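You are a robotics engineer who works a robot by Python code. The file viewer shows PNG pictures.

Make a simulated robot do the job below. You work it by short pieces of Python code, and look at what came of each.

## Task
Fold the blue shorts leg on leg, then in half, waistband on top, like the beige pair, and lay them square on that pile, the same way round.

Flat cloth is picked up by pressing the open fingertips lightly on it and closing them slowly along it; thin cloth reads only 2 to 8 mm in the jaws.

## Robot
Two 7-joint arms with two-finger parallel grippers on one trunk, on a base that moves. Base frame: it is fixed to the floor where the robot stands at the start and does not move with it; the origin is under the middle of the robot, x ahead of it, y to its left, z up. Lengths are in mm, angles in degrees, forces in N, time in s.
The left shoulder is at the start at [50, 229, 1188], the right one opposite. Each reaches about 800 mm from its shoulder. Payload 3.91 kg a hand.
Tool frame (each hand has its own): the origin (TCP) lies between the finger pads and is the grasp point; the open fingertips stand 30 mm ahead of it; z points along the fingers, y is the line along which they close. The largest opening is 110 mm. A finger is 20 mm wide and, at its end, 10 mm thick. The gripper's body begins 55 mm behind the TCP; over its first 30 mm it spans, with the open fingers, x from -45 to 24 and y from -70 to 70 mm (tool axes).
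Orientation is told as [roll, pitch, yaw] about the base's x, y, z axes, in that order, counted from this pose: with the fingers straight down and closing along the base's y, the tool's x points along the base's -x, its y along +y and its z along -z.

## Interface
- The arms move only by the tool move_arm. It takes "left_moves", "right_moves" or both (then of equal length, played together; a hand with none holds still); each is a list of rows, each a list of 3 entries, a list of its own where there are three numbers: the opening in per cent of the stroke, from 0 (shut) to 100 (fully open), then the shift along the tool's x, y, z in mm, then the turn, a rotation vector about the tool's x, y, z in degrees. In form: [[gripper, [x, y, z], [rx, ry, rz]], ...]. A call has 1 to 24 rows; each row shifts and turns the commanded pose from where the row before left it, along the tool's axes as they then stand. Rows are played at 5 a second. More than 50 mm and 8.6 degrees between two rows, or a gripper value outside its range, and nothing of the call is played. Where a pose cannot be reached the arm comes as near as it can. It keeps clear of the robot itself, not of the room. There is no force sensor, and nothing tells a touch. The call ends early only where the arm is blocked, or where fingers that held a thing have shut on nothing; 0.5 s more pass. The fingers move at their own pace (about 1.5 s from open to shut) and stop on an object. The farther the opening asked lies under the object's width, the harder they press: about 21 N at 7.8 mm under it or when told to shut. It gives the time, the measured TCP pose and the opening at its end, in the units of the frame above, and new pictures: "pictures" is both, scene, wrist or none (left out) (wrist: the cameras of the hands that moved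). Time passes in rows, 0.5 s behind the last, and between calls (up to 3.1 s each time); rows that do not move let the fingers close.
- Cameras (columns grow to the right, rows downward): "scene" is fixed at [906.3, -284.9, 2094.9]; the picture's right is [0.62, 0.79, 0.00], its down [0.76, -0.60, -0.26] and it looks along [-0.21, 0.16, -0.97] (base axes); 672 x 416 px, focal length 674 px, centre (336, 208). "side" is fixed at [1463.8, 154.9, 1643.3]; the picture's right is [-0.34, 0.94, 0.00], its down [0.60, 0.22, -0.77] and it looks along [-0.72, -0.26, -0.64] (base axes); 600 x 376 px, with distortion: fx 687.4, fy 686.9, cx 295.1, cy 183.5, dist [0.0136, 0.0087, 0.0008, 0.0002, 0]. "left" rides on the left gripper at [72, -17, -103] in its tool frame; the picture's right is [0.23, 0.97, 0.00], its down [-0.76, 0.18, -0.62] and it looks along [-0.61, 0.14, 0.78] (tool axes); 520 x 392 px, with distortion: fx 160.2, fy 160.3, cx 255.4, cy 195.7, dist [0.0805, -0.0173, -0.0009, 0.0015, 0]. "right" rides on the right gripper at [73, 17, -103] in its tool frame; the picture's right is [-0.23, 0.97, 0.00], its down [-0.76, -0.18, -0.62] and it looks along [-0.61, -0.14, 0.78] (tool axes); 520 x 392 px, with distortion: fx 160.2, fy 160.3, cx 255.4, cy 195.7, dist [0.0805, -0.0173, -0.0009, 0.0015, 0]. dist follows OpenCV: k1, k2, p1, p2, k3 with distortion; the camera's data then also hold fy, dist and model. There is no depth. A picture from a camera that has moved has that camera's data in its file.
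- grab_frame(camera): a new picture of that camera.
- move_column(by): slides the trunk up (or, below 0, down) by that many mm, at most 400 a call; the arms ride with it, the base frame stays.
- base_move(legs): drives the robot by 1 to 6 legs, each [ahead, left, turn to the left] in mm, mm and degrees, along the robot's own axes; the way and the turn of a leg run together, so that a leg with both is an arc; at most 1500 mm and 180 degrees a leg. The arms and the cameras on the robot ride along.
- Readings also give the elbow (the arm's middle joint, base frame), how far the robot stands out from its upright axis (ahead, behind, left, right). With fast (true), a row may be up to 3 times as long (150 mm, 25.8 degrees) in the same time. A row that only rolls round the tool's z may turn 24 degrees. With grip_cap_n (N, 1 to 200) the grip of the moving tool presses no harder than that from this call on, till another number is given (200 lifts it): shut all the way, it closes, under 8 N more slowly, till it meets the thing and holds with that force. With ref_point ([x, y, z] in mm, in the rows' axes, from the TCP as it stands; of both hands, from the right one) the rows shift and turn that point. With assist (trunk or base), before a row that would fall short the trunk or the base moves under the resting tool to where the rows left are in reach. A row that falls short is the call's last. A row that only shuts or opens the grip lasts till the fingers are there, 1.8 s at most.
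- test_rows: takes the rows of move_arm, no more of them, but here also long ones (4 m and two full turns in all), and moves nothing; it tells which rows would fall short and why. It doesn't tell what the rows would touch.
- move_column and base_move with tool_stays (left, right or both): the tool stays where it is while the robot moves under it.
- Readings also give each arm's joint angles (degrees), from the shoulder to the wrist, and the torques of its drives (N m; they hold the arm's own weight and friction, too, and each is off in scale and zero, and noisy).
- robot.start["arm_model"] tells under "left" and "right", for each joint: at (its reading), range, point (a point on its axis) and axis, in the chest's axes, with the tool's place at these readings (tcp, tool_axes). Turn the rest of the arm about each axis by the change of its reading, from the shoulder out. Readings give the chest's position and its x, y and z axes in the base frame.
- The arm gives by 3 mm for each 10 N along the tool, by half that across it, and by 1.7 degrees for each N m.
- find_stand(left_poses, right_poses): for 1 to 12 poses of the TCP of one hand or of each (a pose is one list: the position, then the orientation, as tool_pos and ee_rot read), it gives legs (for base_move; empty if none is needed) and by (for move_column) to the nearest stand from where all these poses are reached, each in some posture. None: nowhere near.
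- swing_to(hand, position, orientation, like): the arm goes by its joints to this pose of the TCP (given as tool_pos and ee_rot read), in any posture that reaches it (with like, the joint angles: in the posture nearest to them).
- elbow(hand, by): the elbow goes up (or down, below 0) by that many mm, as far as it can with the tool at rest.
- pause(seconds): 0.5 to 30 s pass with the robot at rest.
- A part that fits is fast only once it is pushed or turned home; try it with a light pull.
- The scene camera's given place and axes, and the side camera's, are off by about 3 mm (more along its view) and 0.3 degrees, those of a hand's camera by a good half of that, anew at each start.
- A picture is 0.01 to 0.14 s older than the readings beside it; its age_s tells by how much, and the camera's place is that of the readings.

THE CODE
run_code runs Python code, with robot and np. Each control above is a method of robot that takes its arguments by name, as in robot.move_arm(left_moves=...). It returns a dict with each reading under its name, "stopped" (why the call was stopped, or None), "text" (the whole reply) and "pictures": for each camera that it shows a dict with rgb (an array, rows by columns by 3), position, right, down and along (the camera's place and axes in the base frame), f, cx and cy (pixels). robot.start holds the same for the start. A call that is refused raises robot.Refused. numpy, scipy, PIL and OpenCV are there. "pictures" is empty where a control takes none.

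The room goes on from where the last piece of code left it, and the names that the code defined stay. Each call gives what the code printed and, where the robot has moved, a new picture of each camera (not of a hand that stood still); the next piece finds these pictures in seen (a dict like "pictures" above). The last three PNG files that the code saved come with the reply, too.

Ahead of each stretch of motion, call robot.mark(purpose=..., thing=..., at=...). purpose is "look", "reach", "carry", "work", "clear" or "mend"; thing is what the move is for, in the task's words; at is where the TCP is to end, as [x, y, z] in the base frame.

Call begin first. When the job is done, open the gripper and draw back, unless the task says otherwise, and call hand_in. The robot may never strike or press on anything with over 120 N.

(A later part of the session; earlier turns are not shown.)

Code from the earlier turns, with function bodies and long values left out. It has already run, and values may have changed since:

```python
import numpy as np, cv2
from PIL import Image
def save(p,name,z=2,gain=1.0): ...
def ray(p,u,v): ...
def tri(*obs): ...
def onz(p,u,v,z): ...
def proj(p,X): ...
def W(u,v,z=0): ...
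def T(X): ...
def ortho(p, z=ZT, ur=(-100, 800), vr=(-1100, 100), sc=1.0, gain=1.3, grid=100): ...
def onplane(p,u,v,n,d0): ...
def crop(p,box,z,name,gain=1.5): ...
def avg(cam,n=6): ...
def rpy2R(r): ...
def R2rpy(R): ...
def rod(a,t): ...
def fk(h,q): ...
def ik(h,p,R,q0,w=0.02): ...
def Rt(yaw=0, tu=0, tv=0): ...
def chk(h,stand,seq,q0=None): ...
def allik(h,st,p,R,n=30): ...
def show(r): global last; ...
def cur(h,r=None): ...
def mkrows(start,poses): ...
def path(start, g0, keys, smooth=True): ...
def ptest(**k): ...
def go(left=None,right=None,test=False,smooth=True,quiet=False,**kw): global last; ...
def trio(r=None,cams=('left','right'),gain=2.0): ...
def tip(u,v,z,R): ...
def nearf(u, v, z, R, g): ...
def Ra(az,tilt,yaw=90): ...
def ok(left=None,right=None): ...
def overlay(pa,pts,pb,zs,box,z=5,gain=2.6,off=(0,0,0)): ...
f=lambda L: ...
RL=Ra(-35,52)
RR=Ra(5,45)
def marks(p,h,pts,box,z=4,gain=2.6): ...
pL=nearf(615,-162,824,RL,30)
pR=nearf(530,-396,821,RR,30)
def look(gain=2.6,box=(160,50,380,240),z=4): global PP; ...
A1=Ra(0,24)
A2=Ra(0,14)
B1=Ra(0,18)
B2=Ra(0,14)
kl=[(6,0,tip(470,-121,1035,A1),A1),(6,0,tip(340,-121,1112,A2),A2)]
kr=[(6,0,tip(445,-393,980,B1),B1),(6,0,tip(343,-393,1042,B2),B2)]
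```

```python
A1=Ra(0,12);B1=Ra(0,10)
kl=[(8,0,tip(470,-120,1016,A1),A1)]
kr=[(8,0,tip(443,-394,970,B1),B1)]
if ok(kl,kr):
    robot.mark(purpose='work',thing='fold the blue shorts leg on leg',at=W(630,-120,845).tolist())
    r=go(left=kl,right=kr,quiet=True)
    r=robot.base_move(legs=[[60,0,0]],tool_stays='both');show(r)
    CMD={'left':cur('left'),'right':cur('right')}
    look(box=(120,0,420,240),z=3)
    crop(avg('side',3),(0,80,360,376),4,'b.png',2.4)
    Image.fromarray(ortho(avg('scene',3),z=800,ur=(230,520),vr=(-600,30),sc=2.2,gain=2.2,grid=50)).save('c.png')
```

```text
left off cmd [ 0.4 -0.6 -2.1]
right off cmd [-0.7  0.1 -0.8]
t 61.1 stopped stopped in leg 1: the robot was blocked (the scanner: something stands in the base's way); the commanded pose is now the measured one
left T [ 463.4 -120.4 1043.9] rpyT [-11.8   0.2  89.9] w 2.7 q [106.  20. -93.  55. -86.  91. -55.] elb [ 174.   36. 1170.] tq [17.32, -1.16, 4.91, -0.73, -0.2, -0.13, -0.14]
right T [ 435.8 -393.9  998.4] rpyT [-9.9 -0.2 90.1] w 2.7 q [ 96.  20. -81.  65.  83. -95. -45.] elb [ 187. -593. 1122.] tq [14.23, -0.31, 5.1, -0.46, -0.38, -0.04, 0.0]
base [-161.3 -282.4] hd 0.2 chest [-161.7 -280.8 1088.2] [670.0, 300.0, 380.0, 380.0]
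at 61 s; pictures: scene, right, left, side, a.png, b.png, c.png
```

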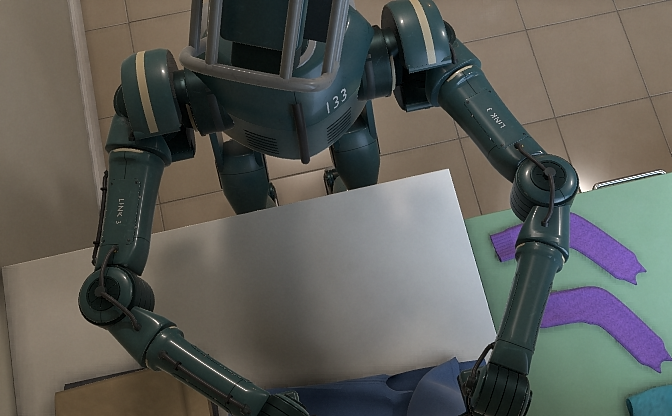

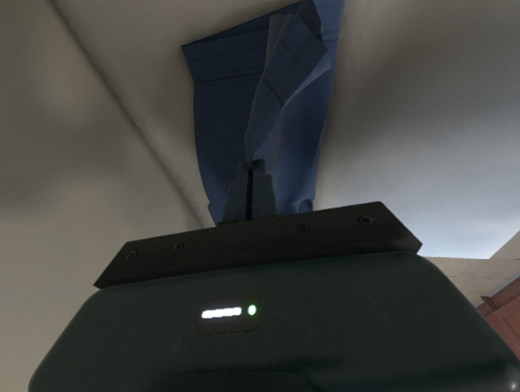

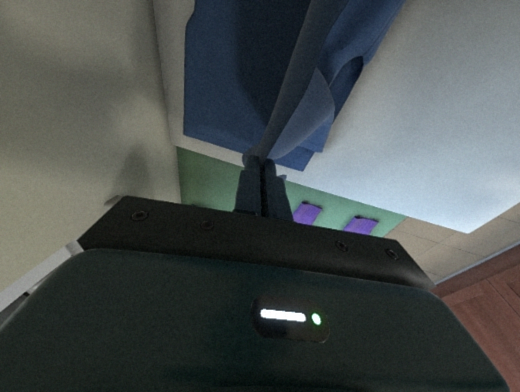

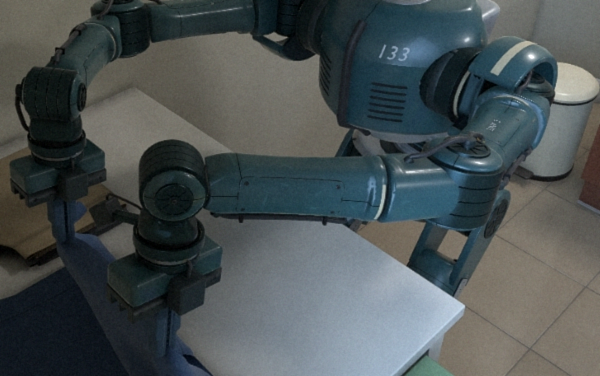

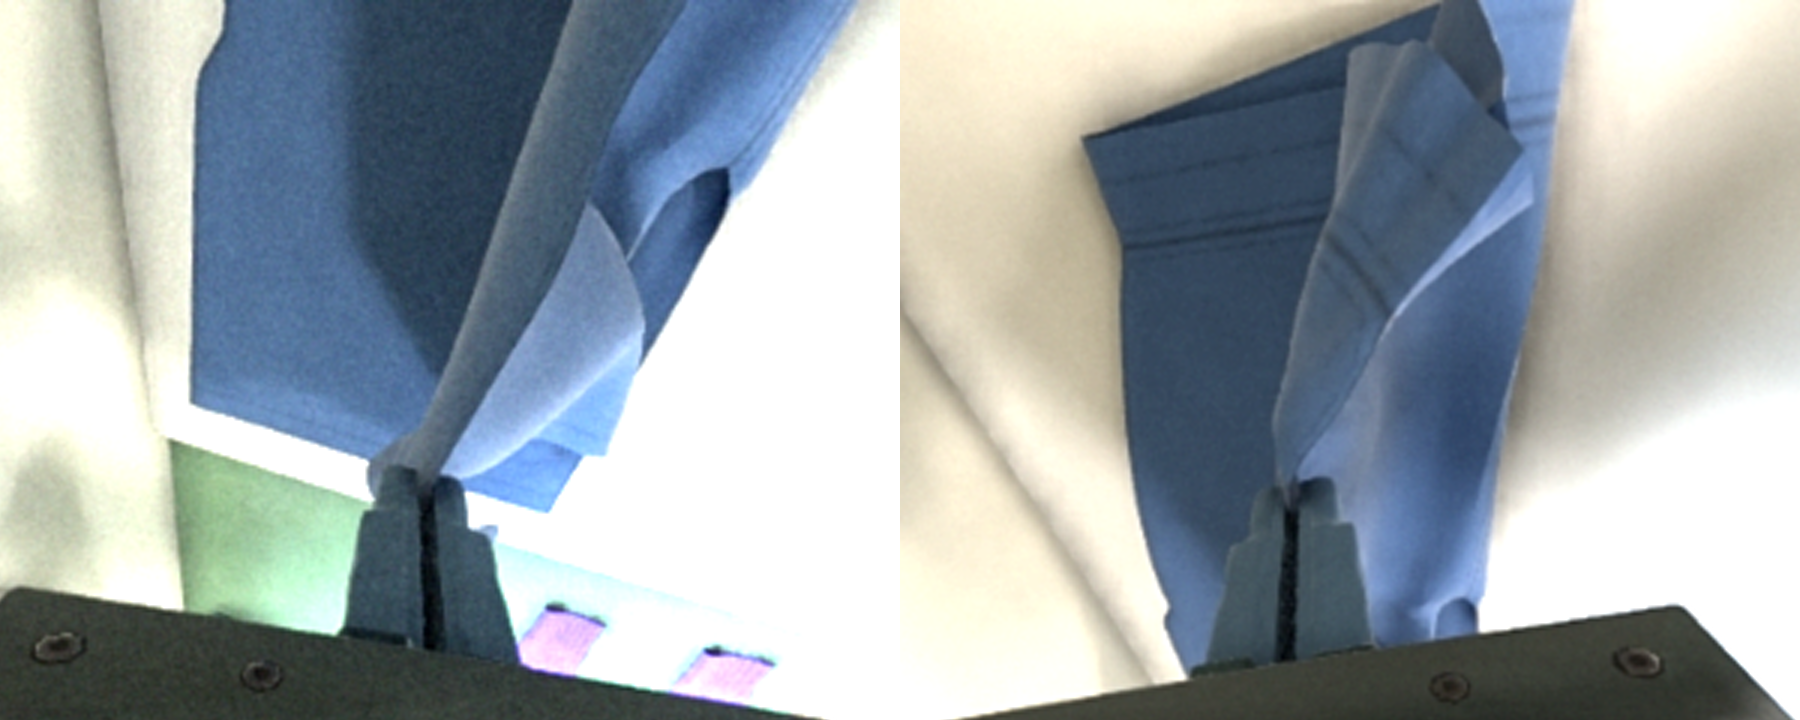

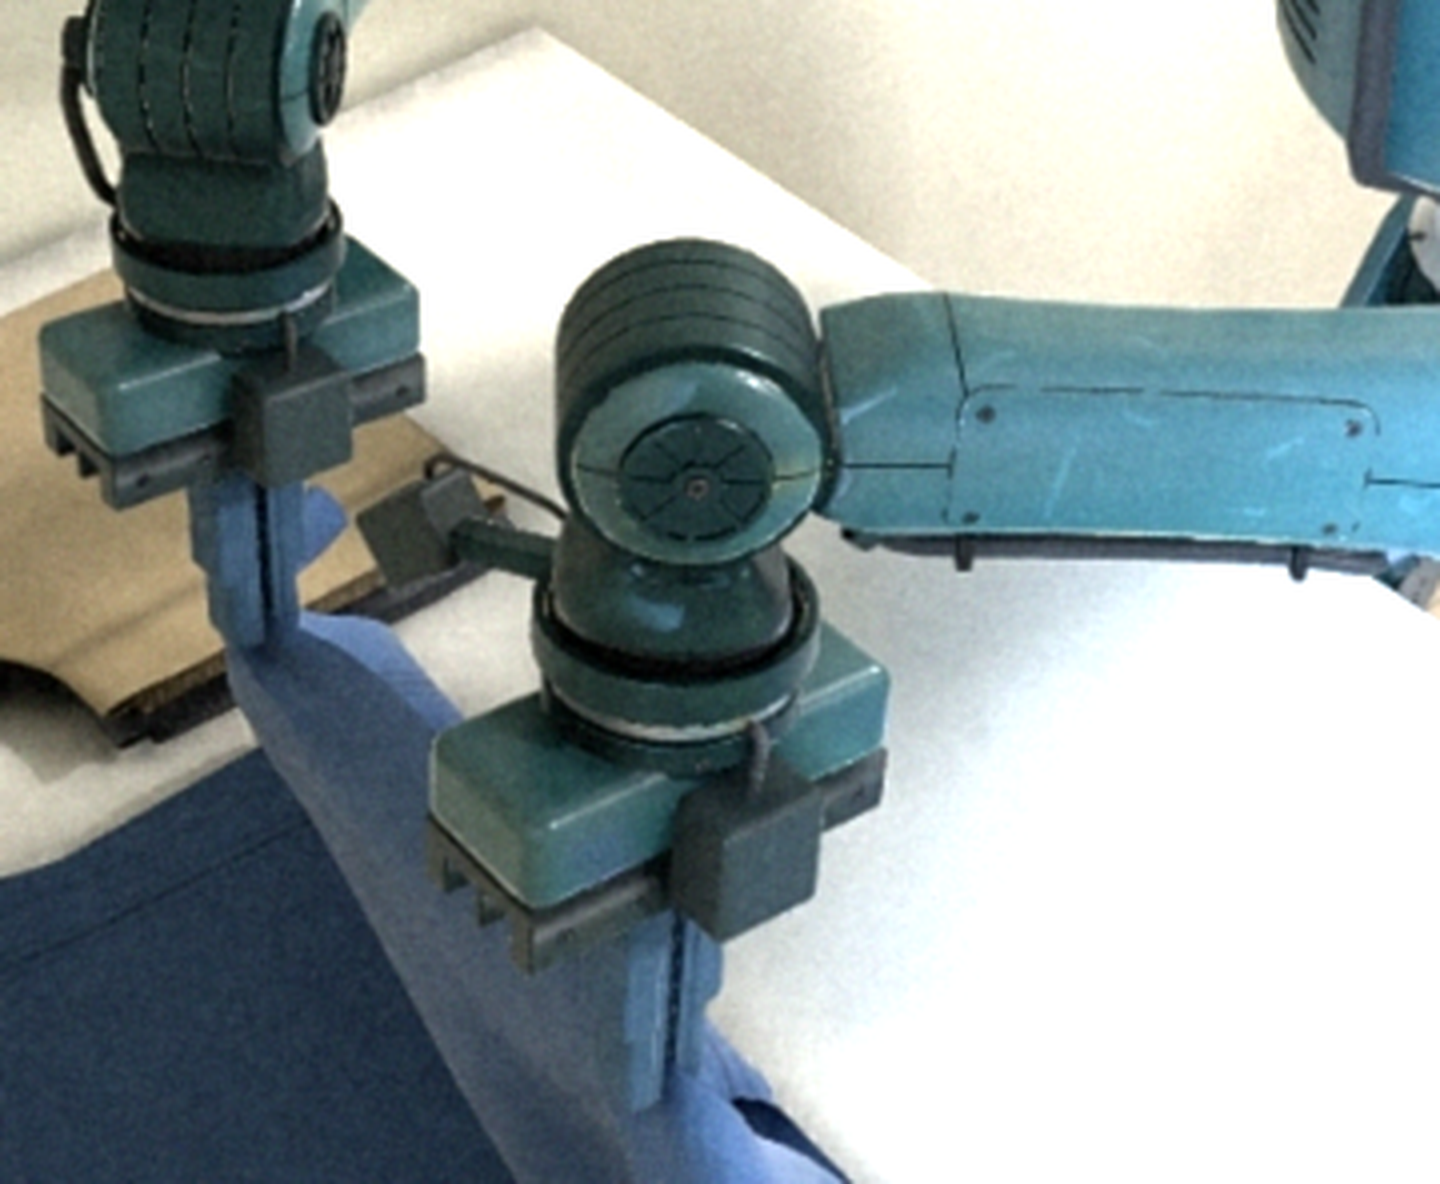

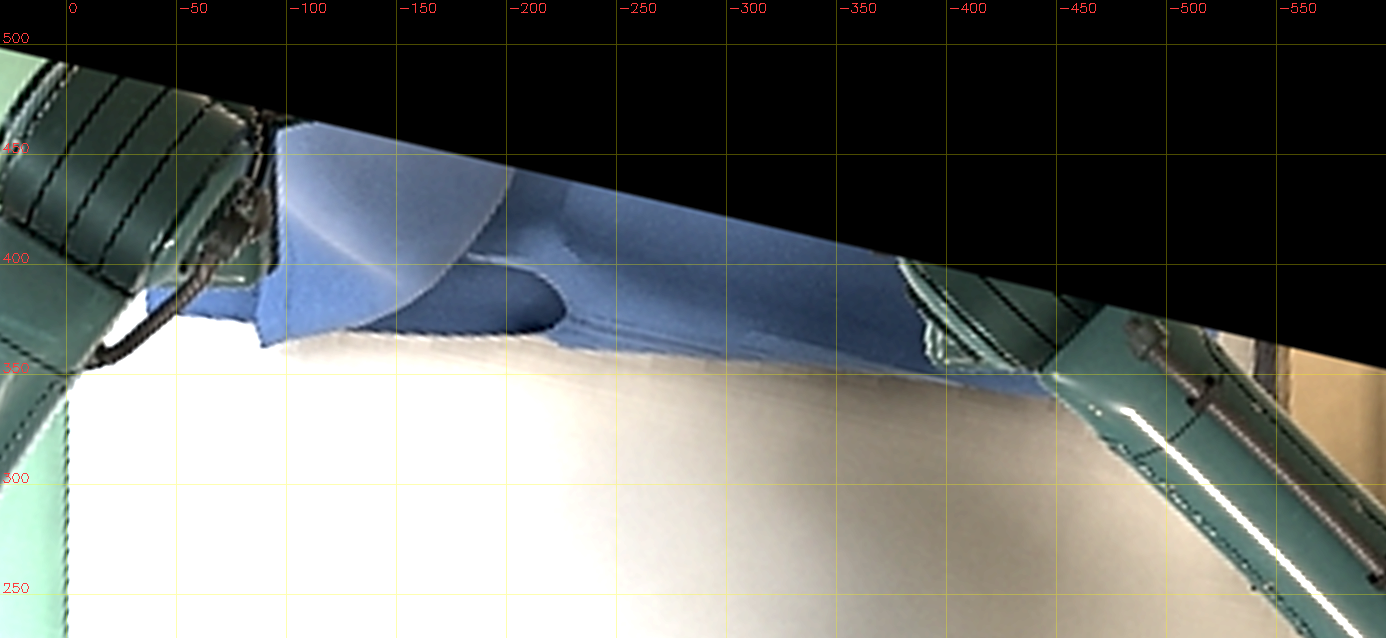

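```python
A1=Ra(-3,30);A2=Ra(-8,50);B1=Ra(0,18);B2=Ra(3,38)
kl=[(6,0,tip(545,-119,910,A1),A1),(7,0,tip(640,-118,826,A2),A2)]
kr=[(6,0,tip(505,-393,890,B1),B1),(7,0,tip(578,-393,826,B2),B2)]
if ok(kl,kr):
    r=go(left=kl,right=kr)
    look(box=(120,0,480,260),z=2)
    crop(avg('side',3),(0,200,280,376),5,'b.png',2.6)
    Image.fromarray(ortho(avg('scene',3),z=800,ur=(230,520),vr=(-600,30),sc=2.2,gain=2.2,grid=50)).save('c.png')
```

```text
t 64.4 stopped None
left T [ 617.2 -115.4  845. ] rpyT [-50.    0.2  81.9] w 2.7 q [  80.   10.  -96.   30. -107.   29.  -67.] elb [ 190.  -15. 1031.] tq [19.56, 0.01, 3.13, -0.04, -0.4, -0.73, -0.07]
right T [ 559.  -393.5  849.5] rpyT [-38.2   0.   93.1] w 2.7 q [ 80.  14. -89.  50.  58. -53. -46.] elb [ 192. -561. 1038.] tq [15.24, -0.42, 4.26, -0.03, -0.69, 0.51, -0.01]
base [-161.3 -282.4] hd 0.2 chest [-161.9 -280.7 1088.4] [810.0, 300.0, 320.0, 340.0]
left off cmd [-0.  -0.6 -0.3]
right off cmd [-0.6  0.4 -0.1]
at 65 s; pictures: scene, right, left, side, a.png, b.png, c.png
```

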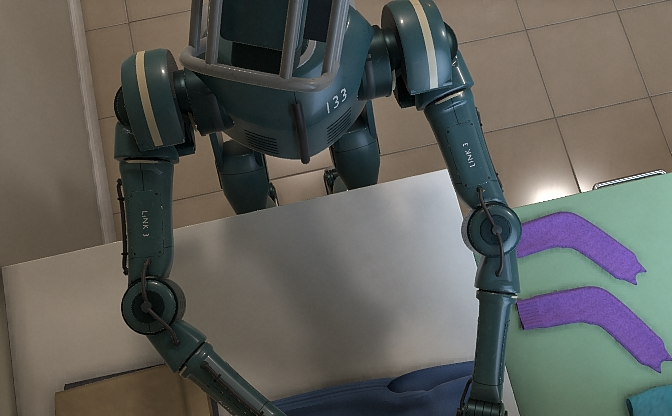

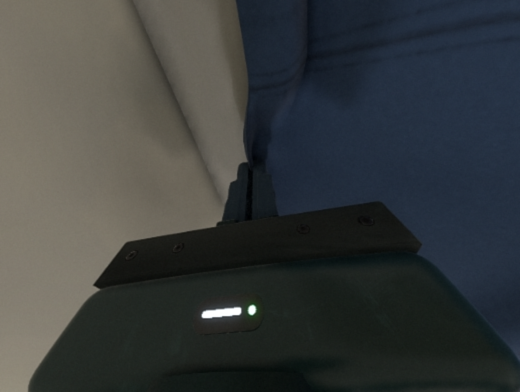

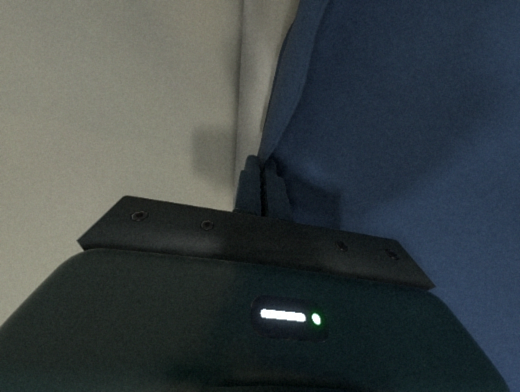

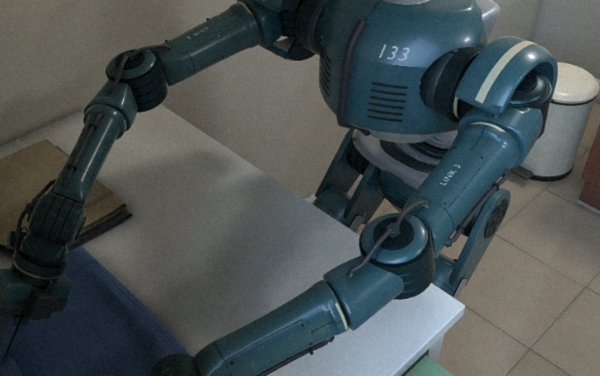

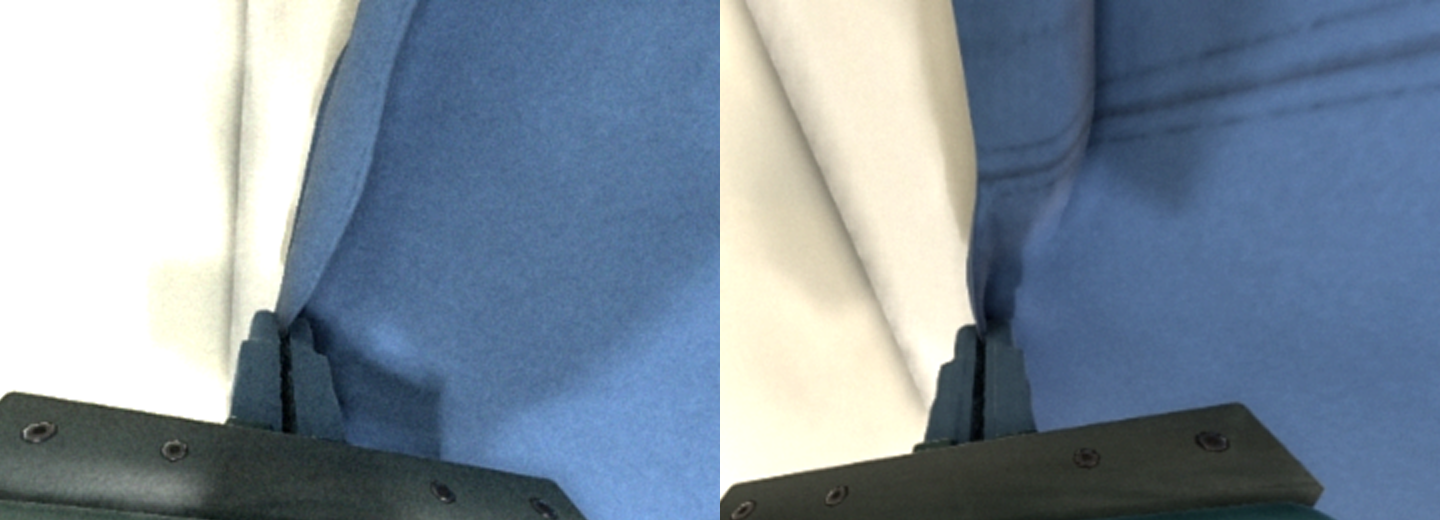

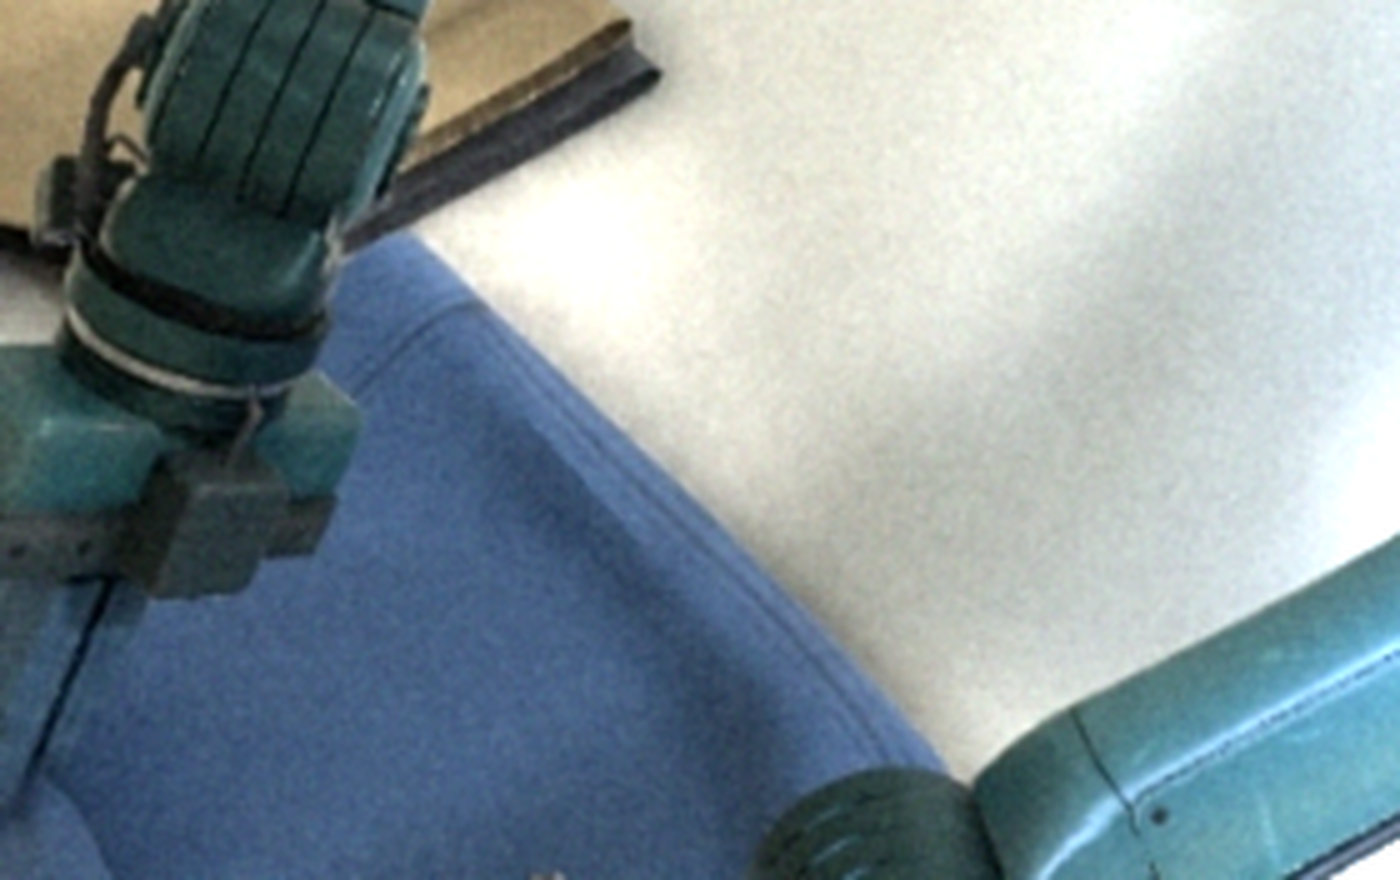

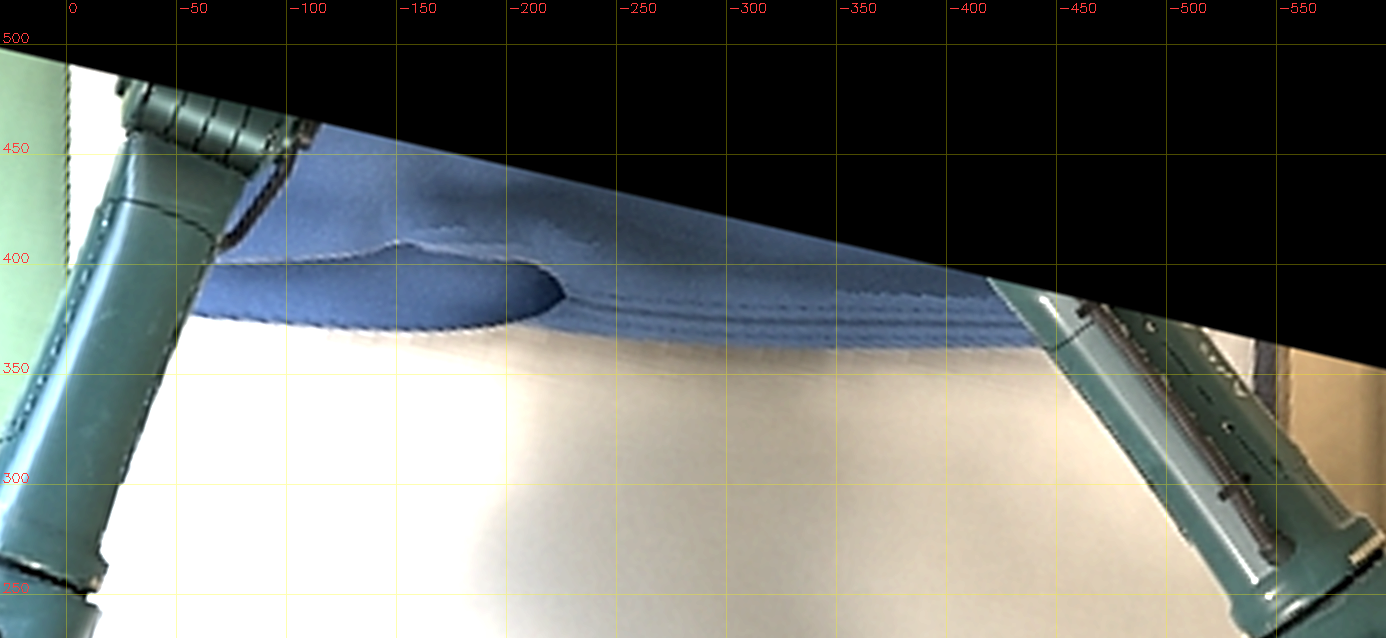

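```python
A3=Ra(-8,55);B3=Ra(3,44)
kl=[(3,14,nearf(644,-118,827,Ra(-8,52),14),Ra(-8,52)),(3,16,nearf(654,-118,836,A3,16),A3),(5,25,tip(600,-115,915,Ra(-4,40)),Ra(-4,40))]
kr=[(3,16,nearf(584,-393,825,Ra(3,40),16),Ra(3,40)),(3,20,nearf(606,-393,830,B3,20),B3),(5,30,tip(540,-440,905,Ra(0,28)),Ra(0,28))]
def views(zl=812,rl=((330,720),(-290,20)),rr=((330,720),(-560,-280))):
    global PP
    PP={c:avg(c,3) for c in('left','right')}
    A=ortho(PP['left'],z=zl,ur=rl[0],vr=rl[1],sc=2.5,gain=2.4,grid=50);B=ortho(PP['right'],z=zl,ur=rr[0],vr=rr[1],sc=2.5,gain=2.6,grid=50)
    Image.fromarray(np.hstack([A,B])).save('a.png')
    PP['side']=avg('side',3);PP['scene']=avg('scene',3)
    crop(PP['side'],(0,200,280,376),5,'b.png',2.6)
    Image.fromarray(ortho(PP['scene'],z=803,ur=(230,520),vr=(-600,30),sc=2.2,gain=2.2,grid=50)).save('c.png')
if ok(kl,kr):
    robot.mark(purpose='clear',thing='top leg of the blue shorts',at=W(*kl[-1][2]).tolist())
    r=go(left=kl,right=kr);views()
```

```text
t 67.3 stopped None
left T [ 580.5 -112.9  937.4] rpyT [-40.2  -0.1  86.2] w 27.5 q [  92.   18.  -97.   48. -106.   52.  -56.] elb [ 188.   27. 1097.] tq [18.59, -1.04, 5.02, -0.17, -0.22, -0.51, -0.19]
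right T [ 525.5 -439.9  931.8] rpyT [-28.   -0.2  90.2] w 32.9 q [ 88.  22. -85.  59.  69. -71. -51.] elb [ 184. -605. 1083.] tq [15.37, -0.59, 5.17, -0.02, -0.37, 0.29, 0.02]
base [-161.4 -282.5] hd 0.2 chest [-161.6 -280.9 1089.1] [780.0, 300.0, 370.0, 390.0]
left off cmd [-0.2  0.8 -0.6]
right off cmd [-0.4  0.1  0.3]
at 67 s; pictures: scene, right, left, side, a.png, b.png, c.png
```

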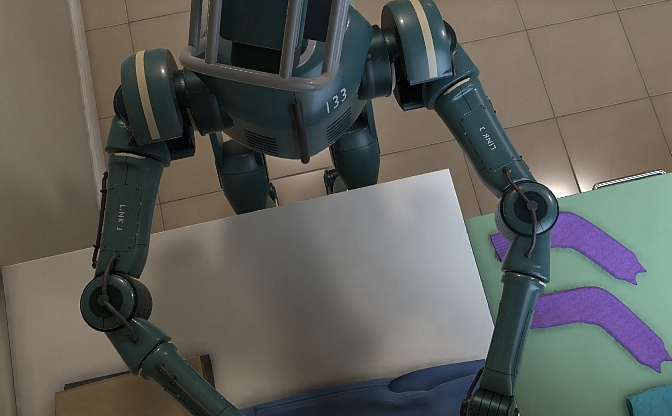

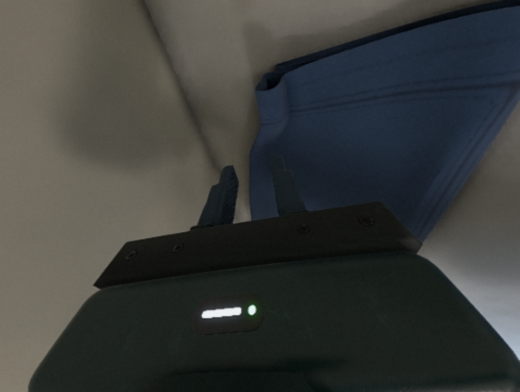

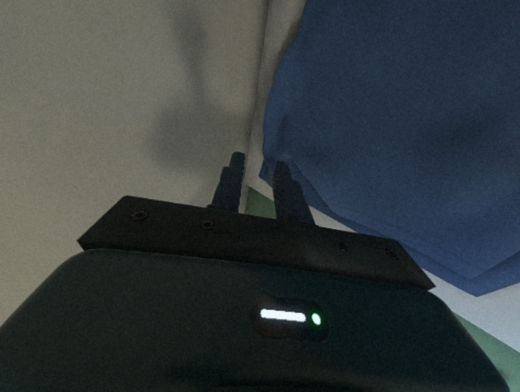

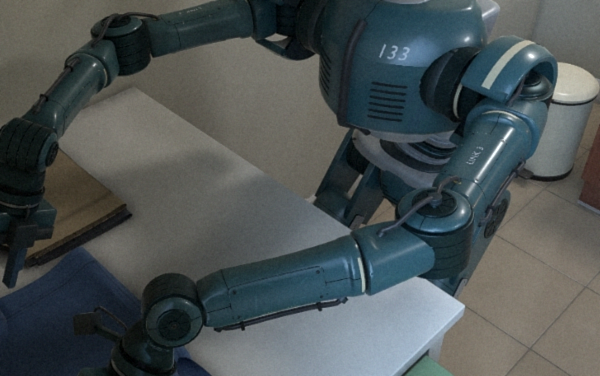

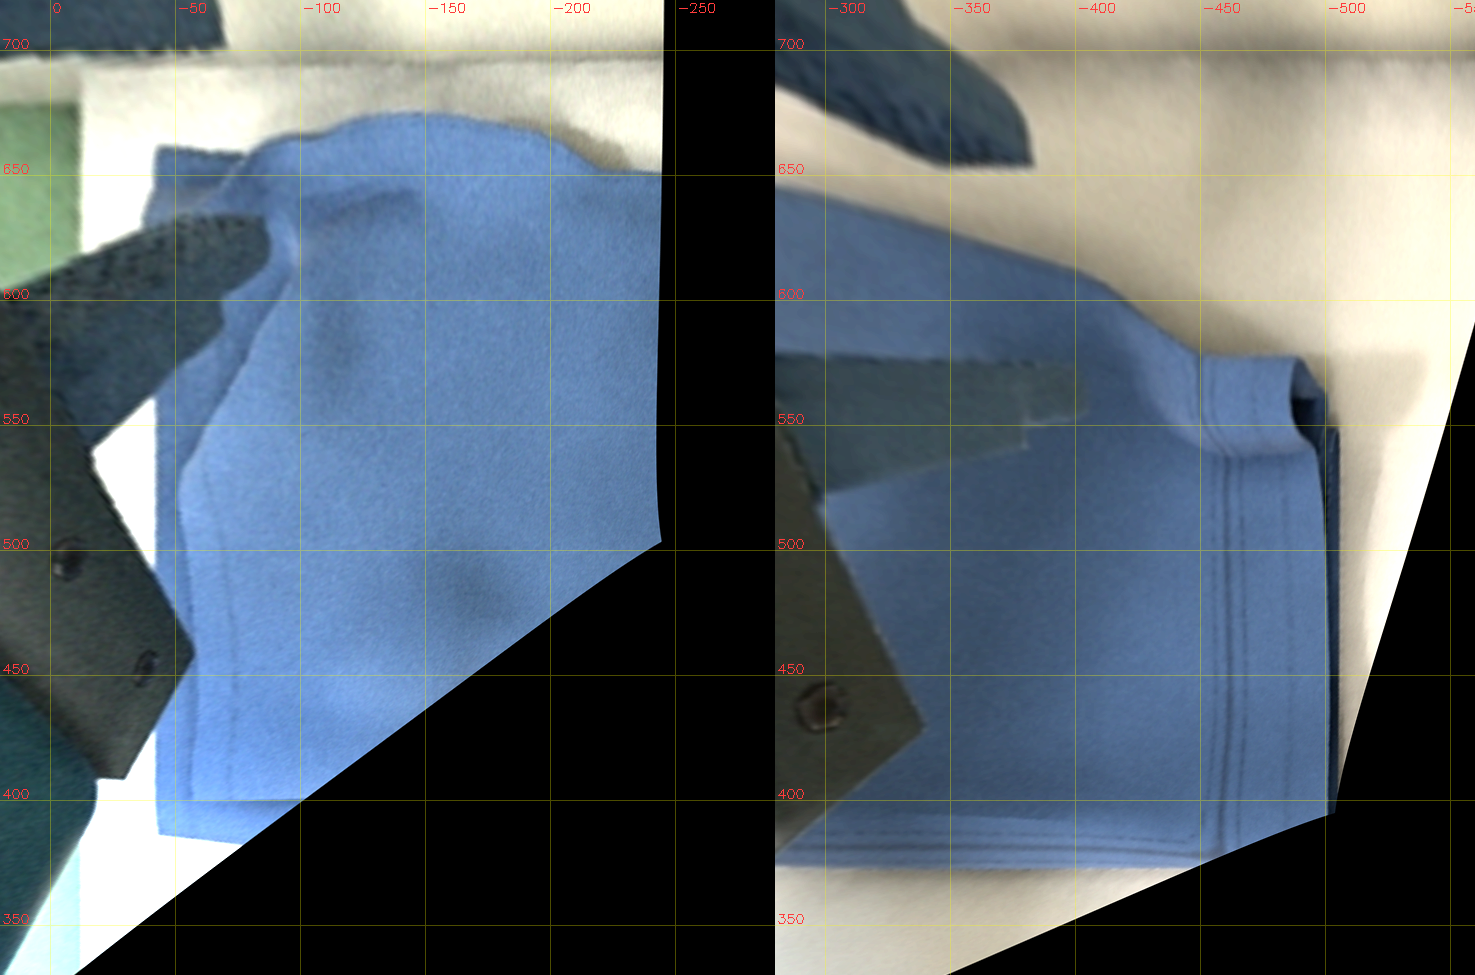

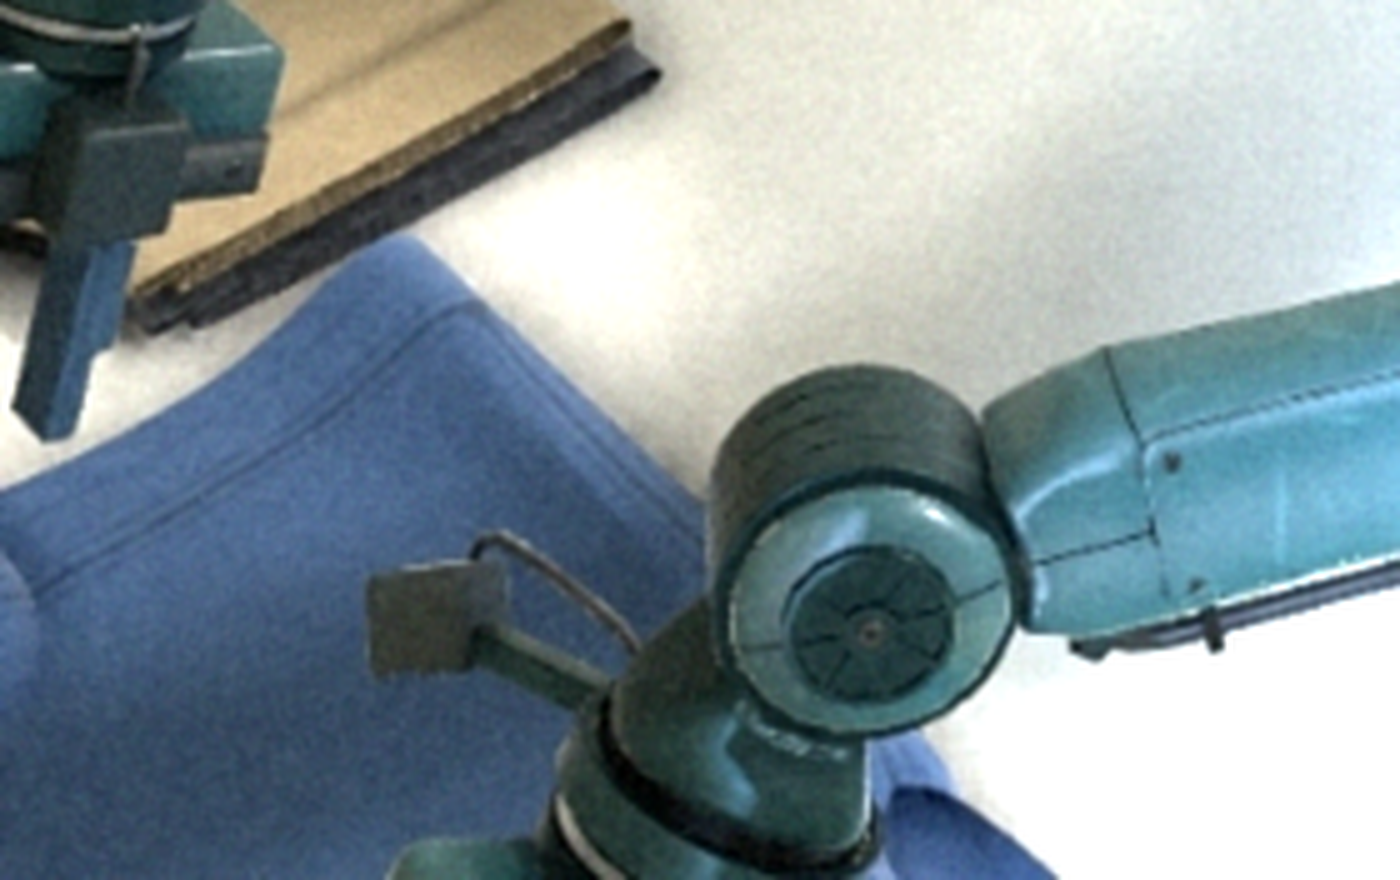

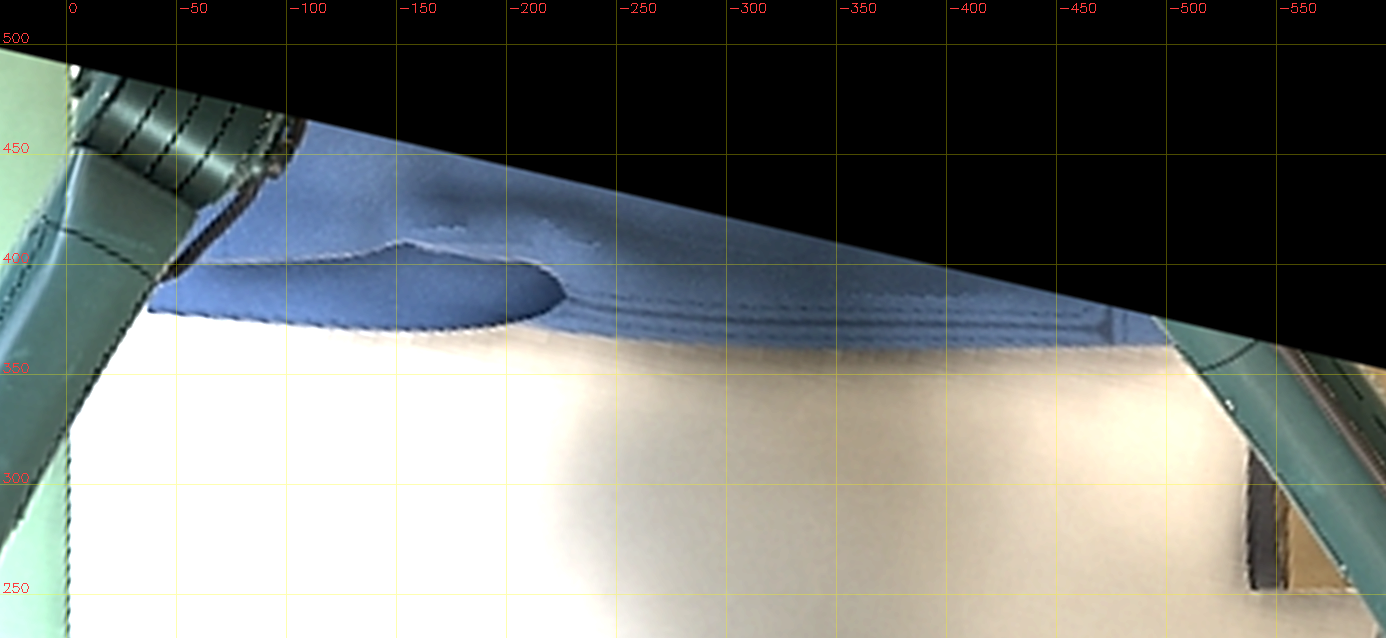

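```python
crop(PP['left'],(230,100,400,260),7,'a.png',3.0);crop(PP['right'],(220,30,360,170),7,'b.png',3.4)
```

```text
at 67 s; pictures: a.png, b.png
```

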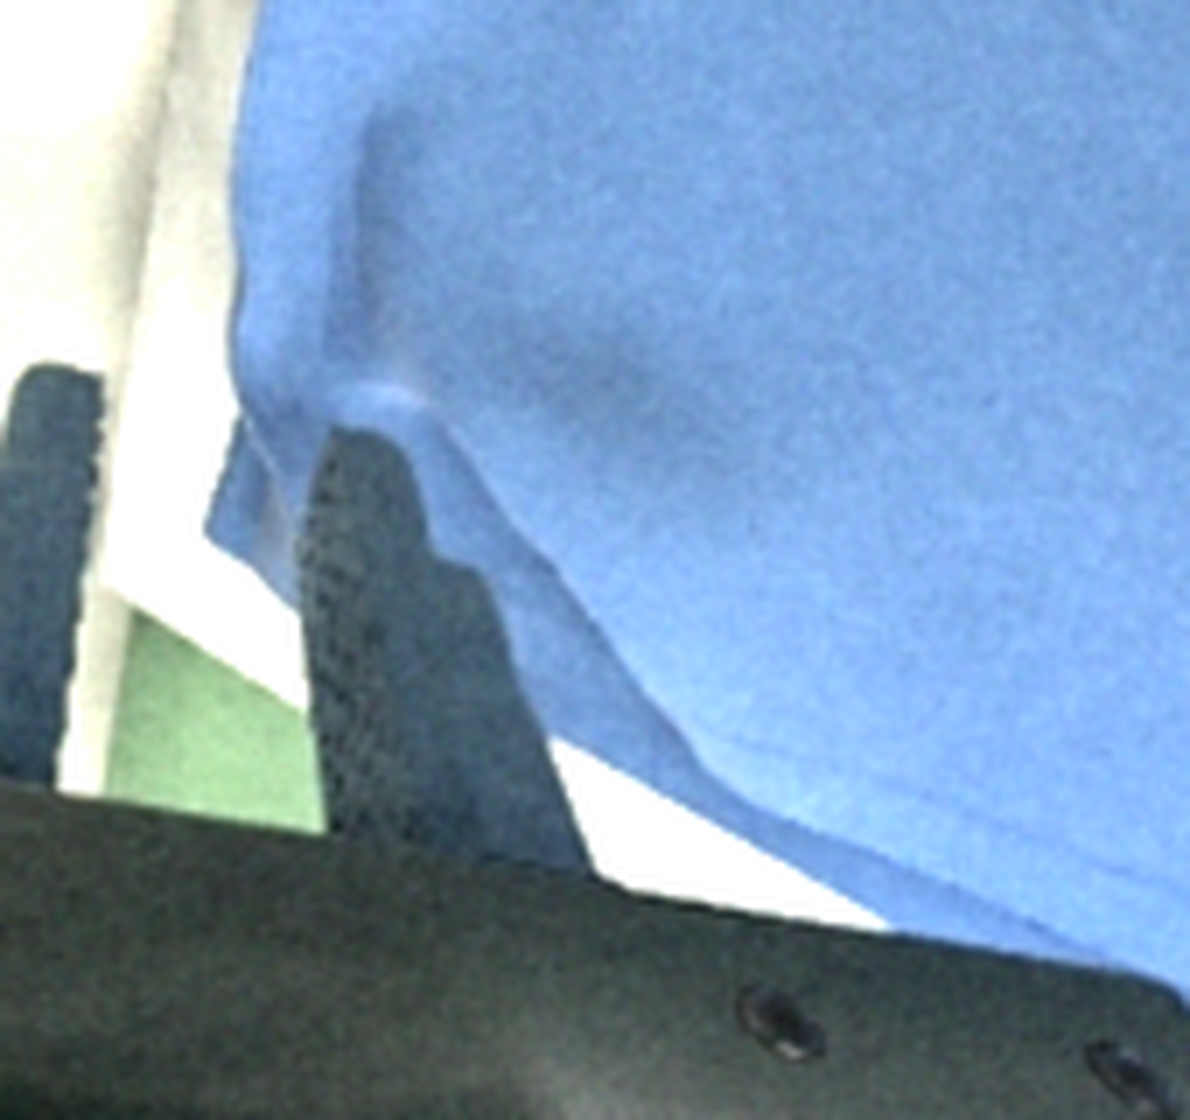

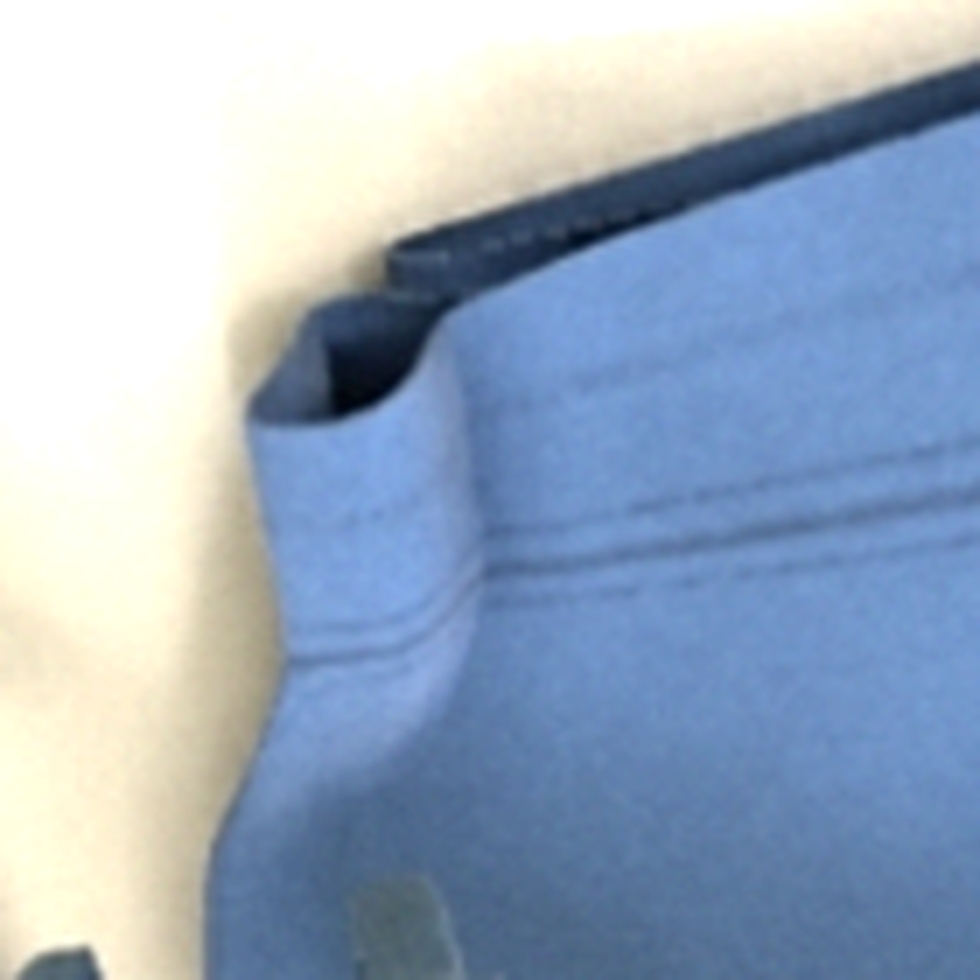

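```python
kl=[(9,72,(440,-117,885),Rt(15,6)),(3,72,(427,-117,850),Rt(0)),(3,72,(427,-117,835),Rt(0))]
kr=[(9,45,(400,-452,890),Rt(90,3)),(3,45,(391,-452,858),Rt(90)),(3,45,(391,-452,842),Rt(90))]
if ok(kl,kr):
    robot.mark(purpose='reach',thing='centre fold of the blue shorts',at=W(*kr[-1][2]).tolist())
    r=go(left=kl,right=kr);look(box=(120,40,420,240),z=3)
```

```text
Traceback (most recent call last):
  File "code36", line 6, in <module>
    r=go(left=kl,right=kr);look(box=(120,40,420,240),z=3)
  File "code14", line 10, in go
    r=robot.move_arm(**a,**kw)
Refused: row 1 steps farther than a row can; nothing moved
at 67 s; pictures: scene, side
```

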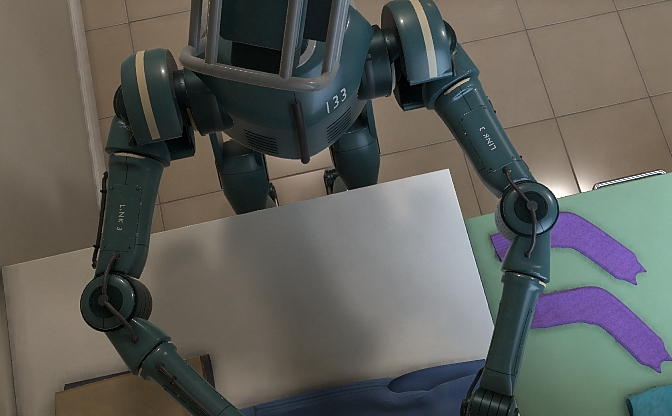

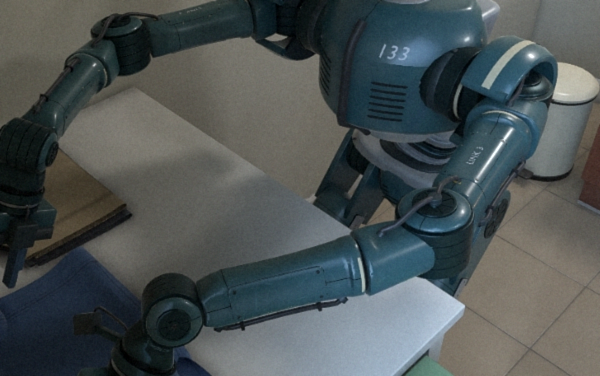

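```python
kl=[(10,72,(440,-117,885),Rt(18,6)),(3,72,(427,-117,850),Rt(0)),(3,72,(427,-117,835),Rt(0))]
kr=[(10,45,(400,-452,890),Rt(90,3)),(3,45,(391,-452,858),Rt(90)),(3,45,(391,-452,842),Rt(90))]
if ok(kl,kr):
    r=go(left=kl,right=kr);look(box=(120,40,420,240),z=3)
```

```text
t 70.9 stopped None
left T [ 427.6 -116.8  837.6] rpyT [ 0.1 -0.1 -0. ] w 78.8 q [  88.   22.  -99.   60.  -87.   81. -142.] elb [ 181.   49. 1074.] tq [14.09, -1.68, 5.01, -0.05, 0.17, 0.0, -0.1]
right T [ 391.  -452.3  842.2] rpyT [-0.3  0.  90.2] w 48.1 q [ 81.  31. -86.  75.  83. -88. -45.] elb [ 163. -649. 1046.] tq [13.14, -0.62, 5.35, 0.45, -0.09, -0.02, 0.02]
base [-161.3 -282.4] hd 0.2 chest [-162.  -280.7 1086.3] [640.0, 300.0, 400.0, 430.0]
left off cmd [0.6 0.2 2.6]
right off cmd [-0.  -0.3  0.2]
at 71 s; pictures: scene, right, left, side, a.png
```

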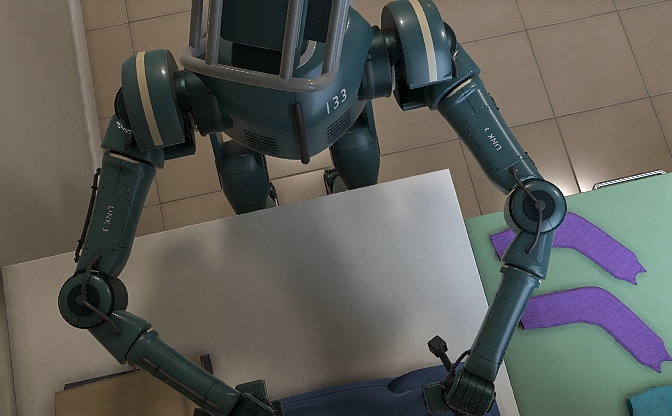

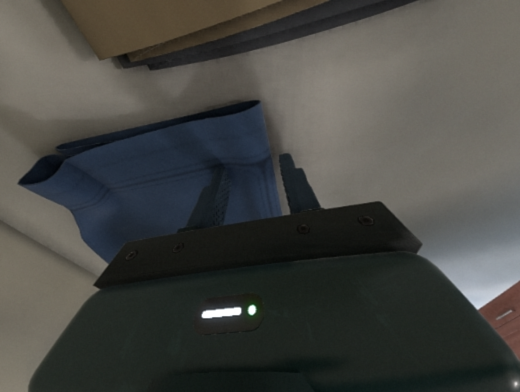

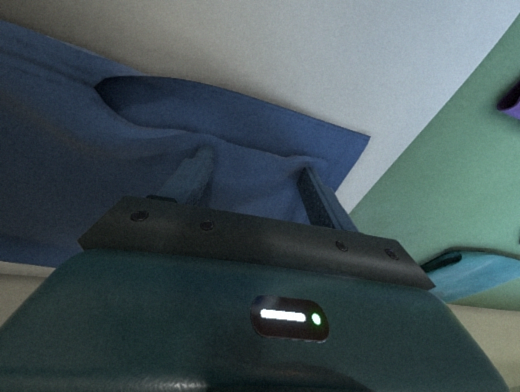

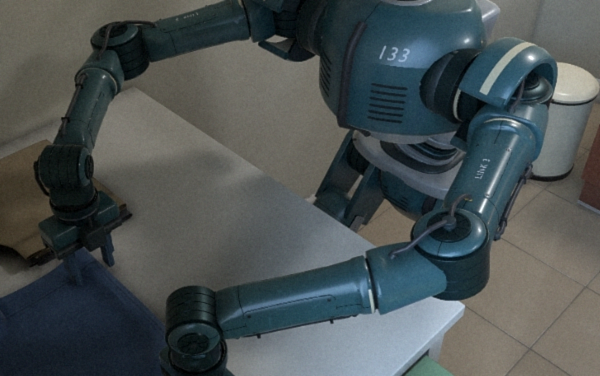

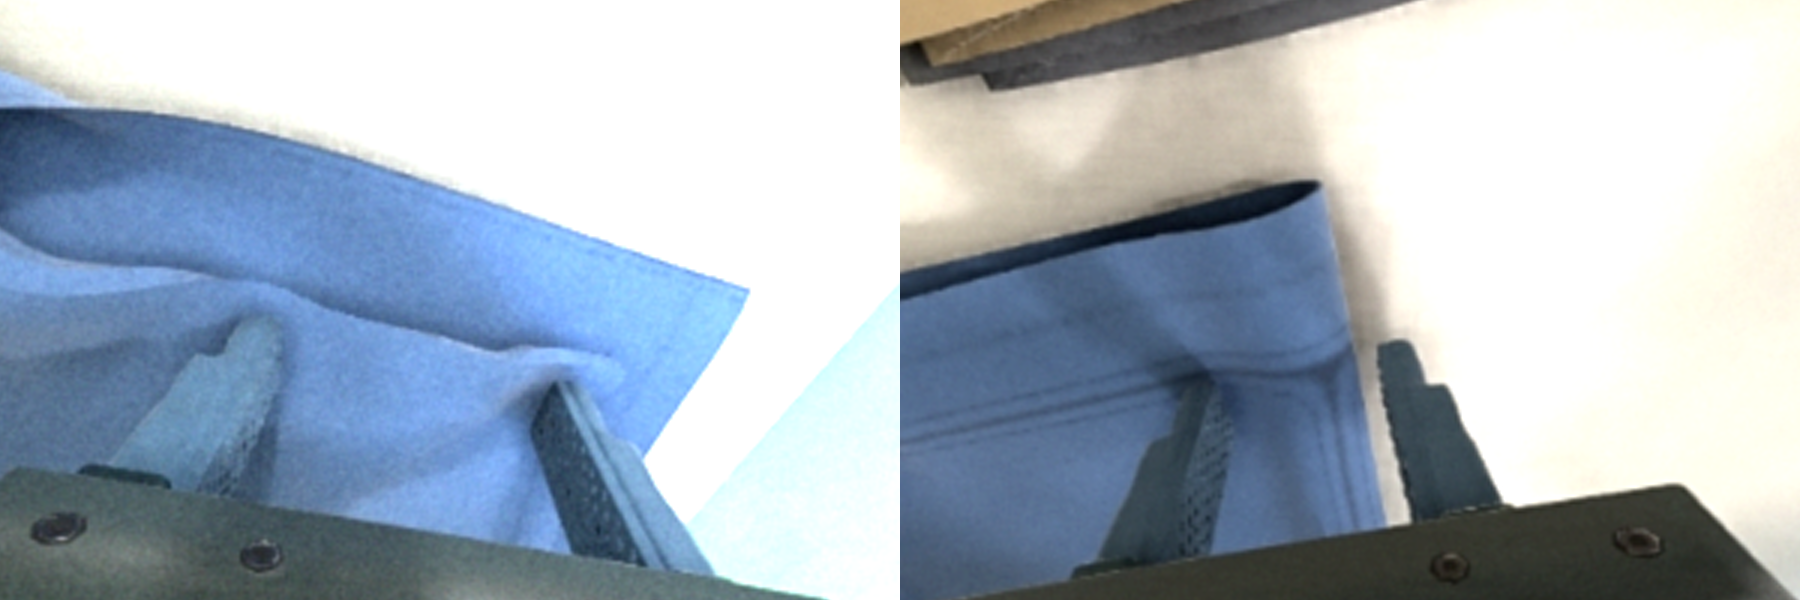

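```python
kl=[(8,72,(427,-117,835.5),Rt(0)),(5,72,(402,-117,835.5),Rt(0))]
kr=[(8,0,(388,-452,841),Rt(90)),(5,0,(350,-452,843),Rt(90))]
if ok(kl,kr):
    robot.mark(purpose='work',thing='even the legs and draw the blue shorts nearer',at=W(160,-452,843).tolist())
    r=go(left=kl,right=kr);look(box=(60,20,420,240),z=2)
    Image.fromarray(ortho(avg('scene',3),z=803,ur=(230,520),vr=(-600,30),sc=2.2,gain=2.2,grid=50)).save('c.png')
```

```text
t 74.9 stopped None
left T [ 402.8 -117.4  837.5] rpyT [ 0.1 -0.2 -0. ] w 78.8 q [  89.   26. -101.   70.  -87.   79. -137.] elb [ 174.   69. 1082.] tq [14.78, -0.78, 4.36, 0.43, 0.19, 0.4, -0.1]
right T [ 350.3 -452.8  843.2] rpyT [-0.1 -0.1 90.2] w 7.3 q [ 80.  36. -86.  88.  82. -88. -38.] elb [ 148. -676. 1046.] tq [12.0, -0.49, 5.59, 0.29, 0.14, -0.3, -0.08]
base [-161.3 -282.4] hd 0.2 chest [-161.6 -280.8 1090.3] [610.0, 300.0, 420.0, 460.0]
left off cmd [ 0.8 -0.4  2. ]
right off cmd [ 0.3 -0.8  0.2]
at 75 s; pictures: scene, right, left, side, a.png, c.png
```

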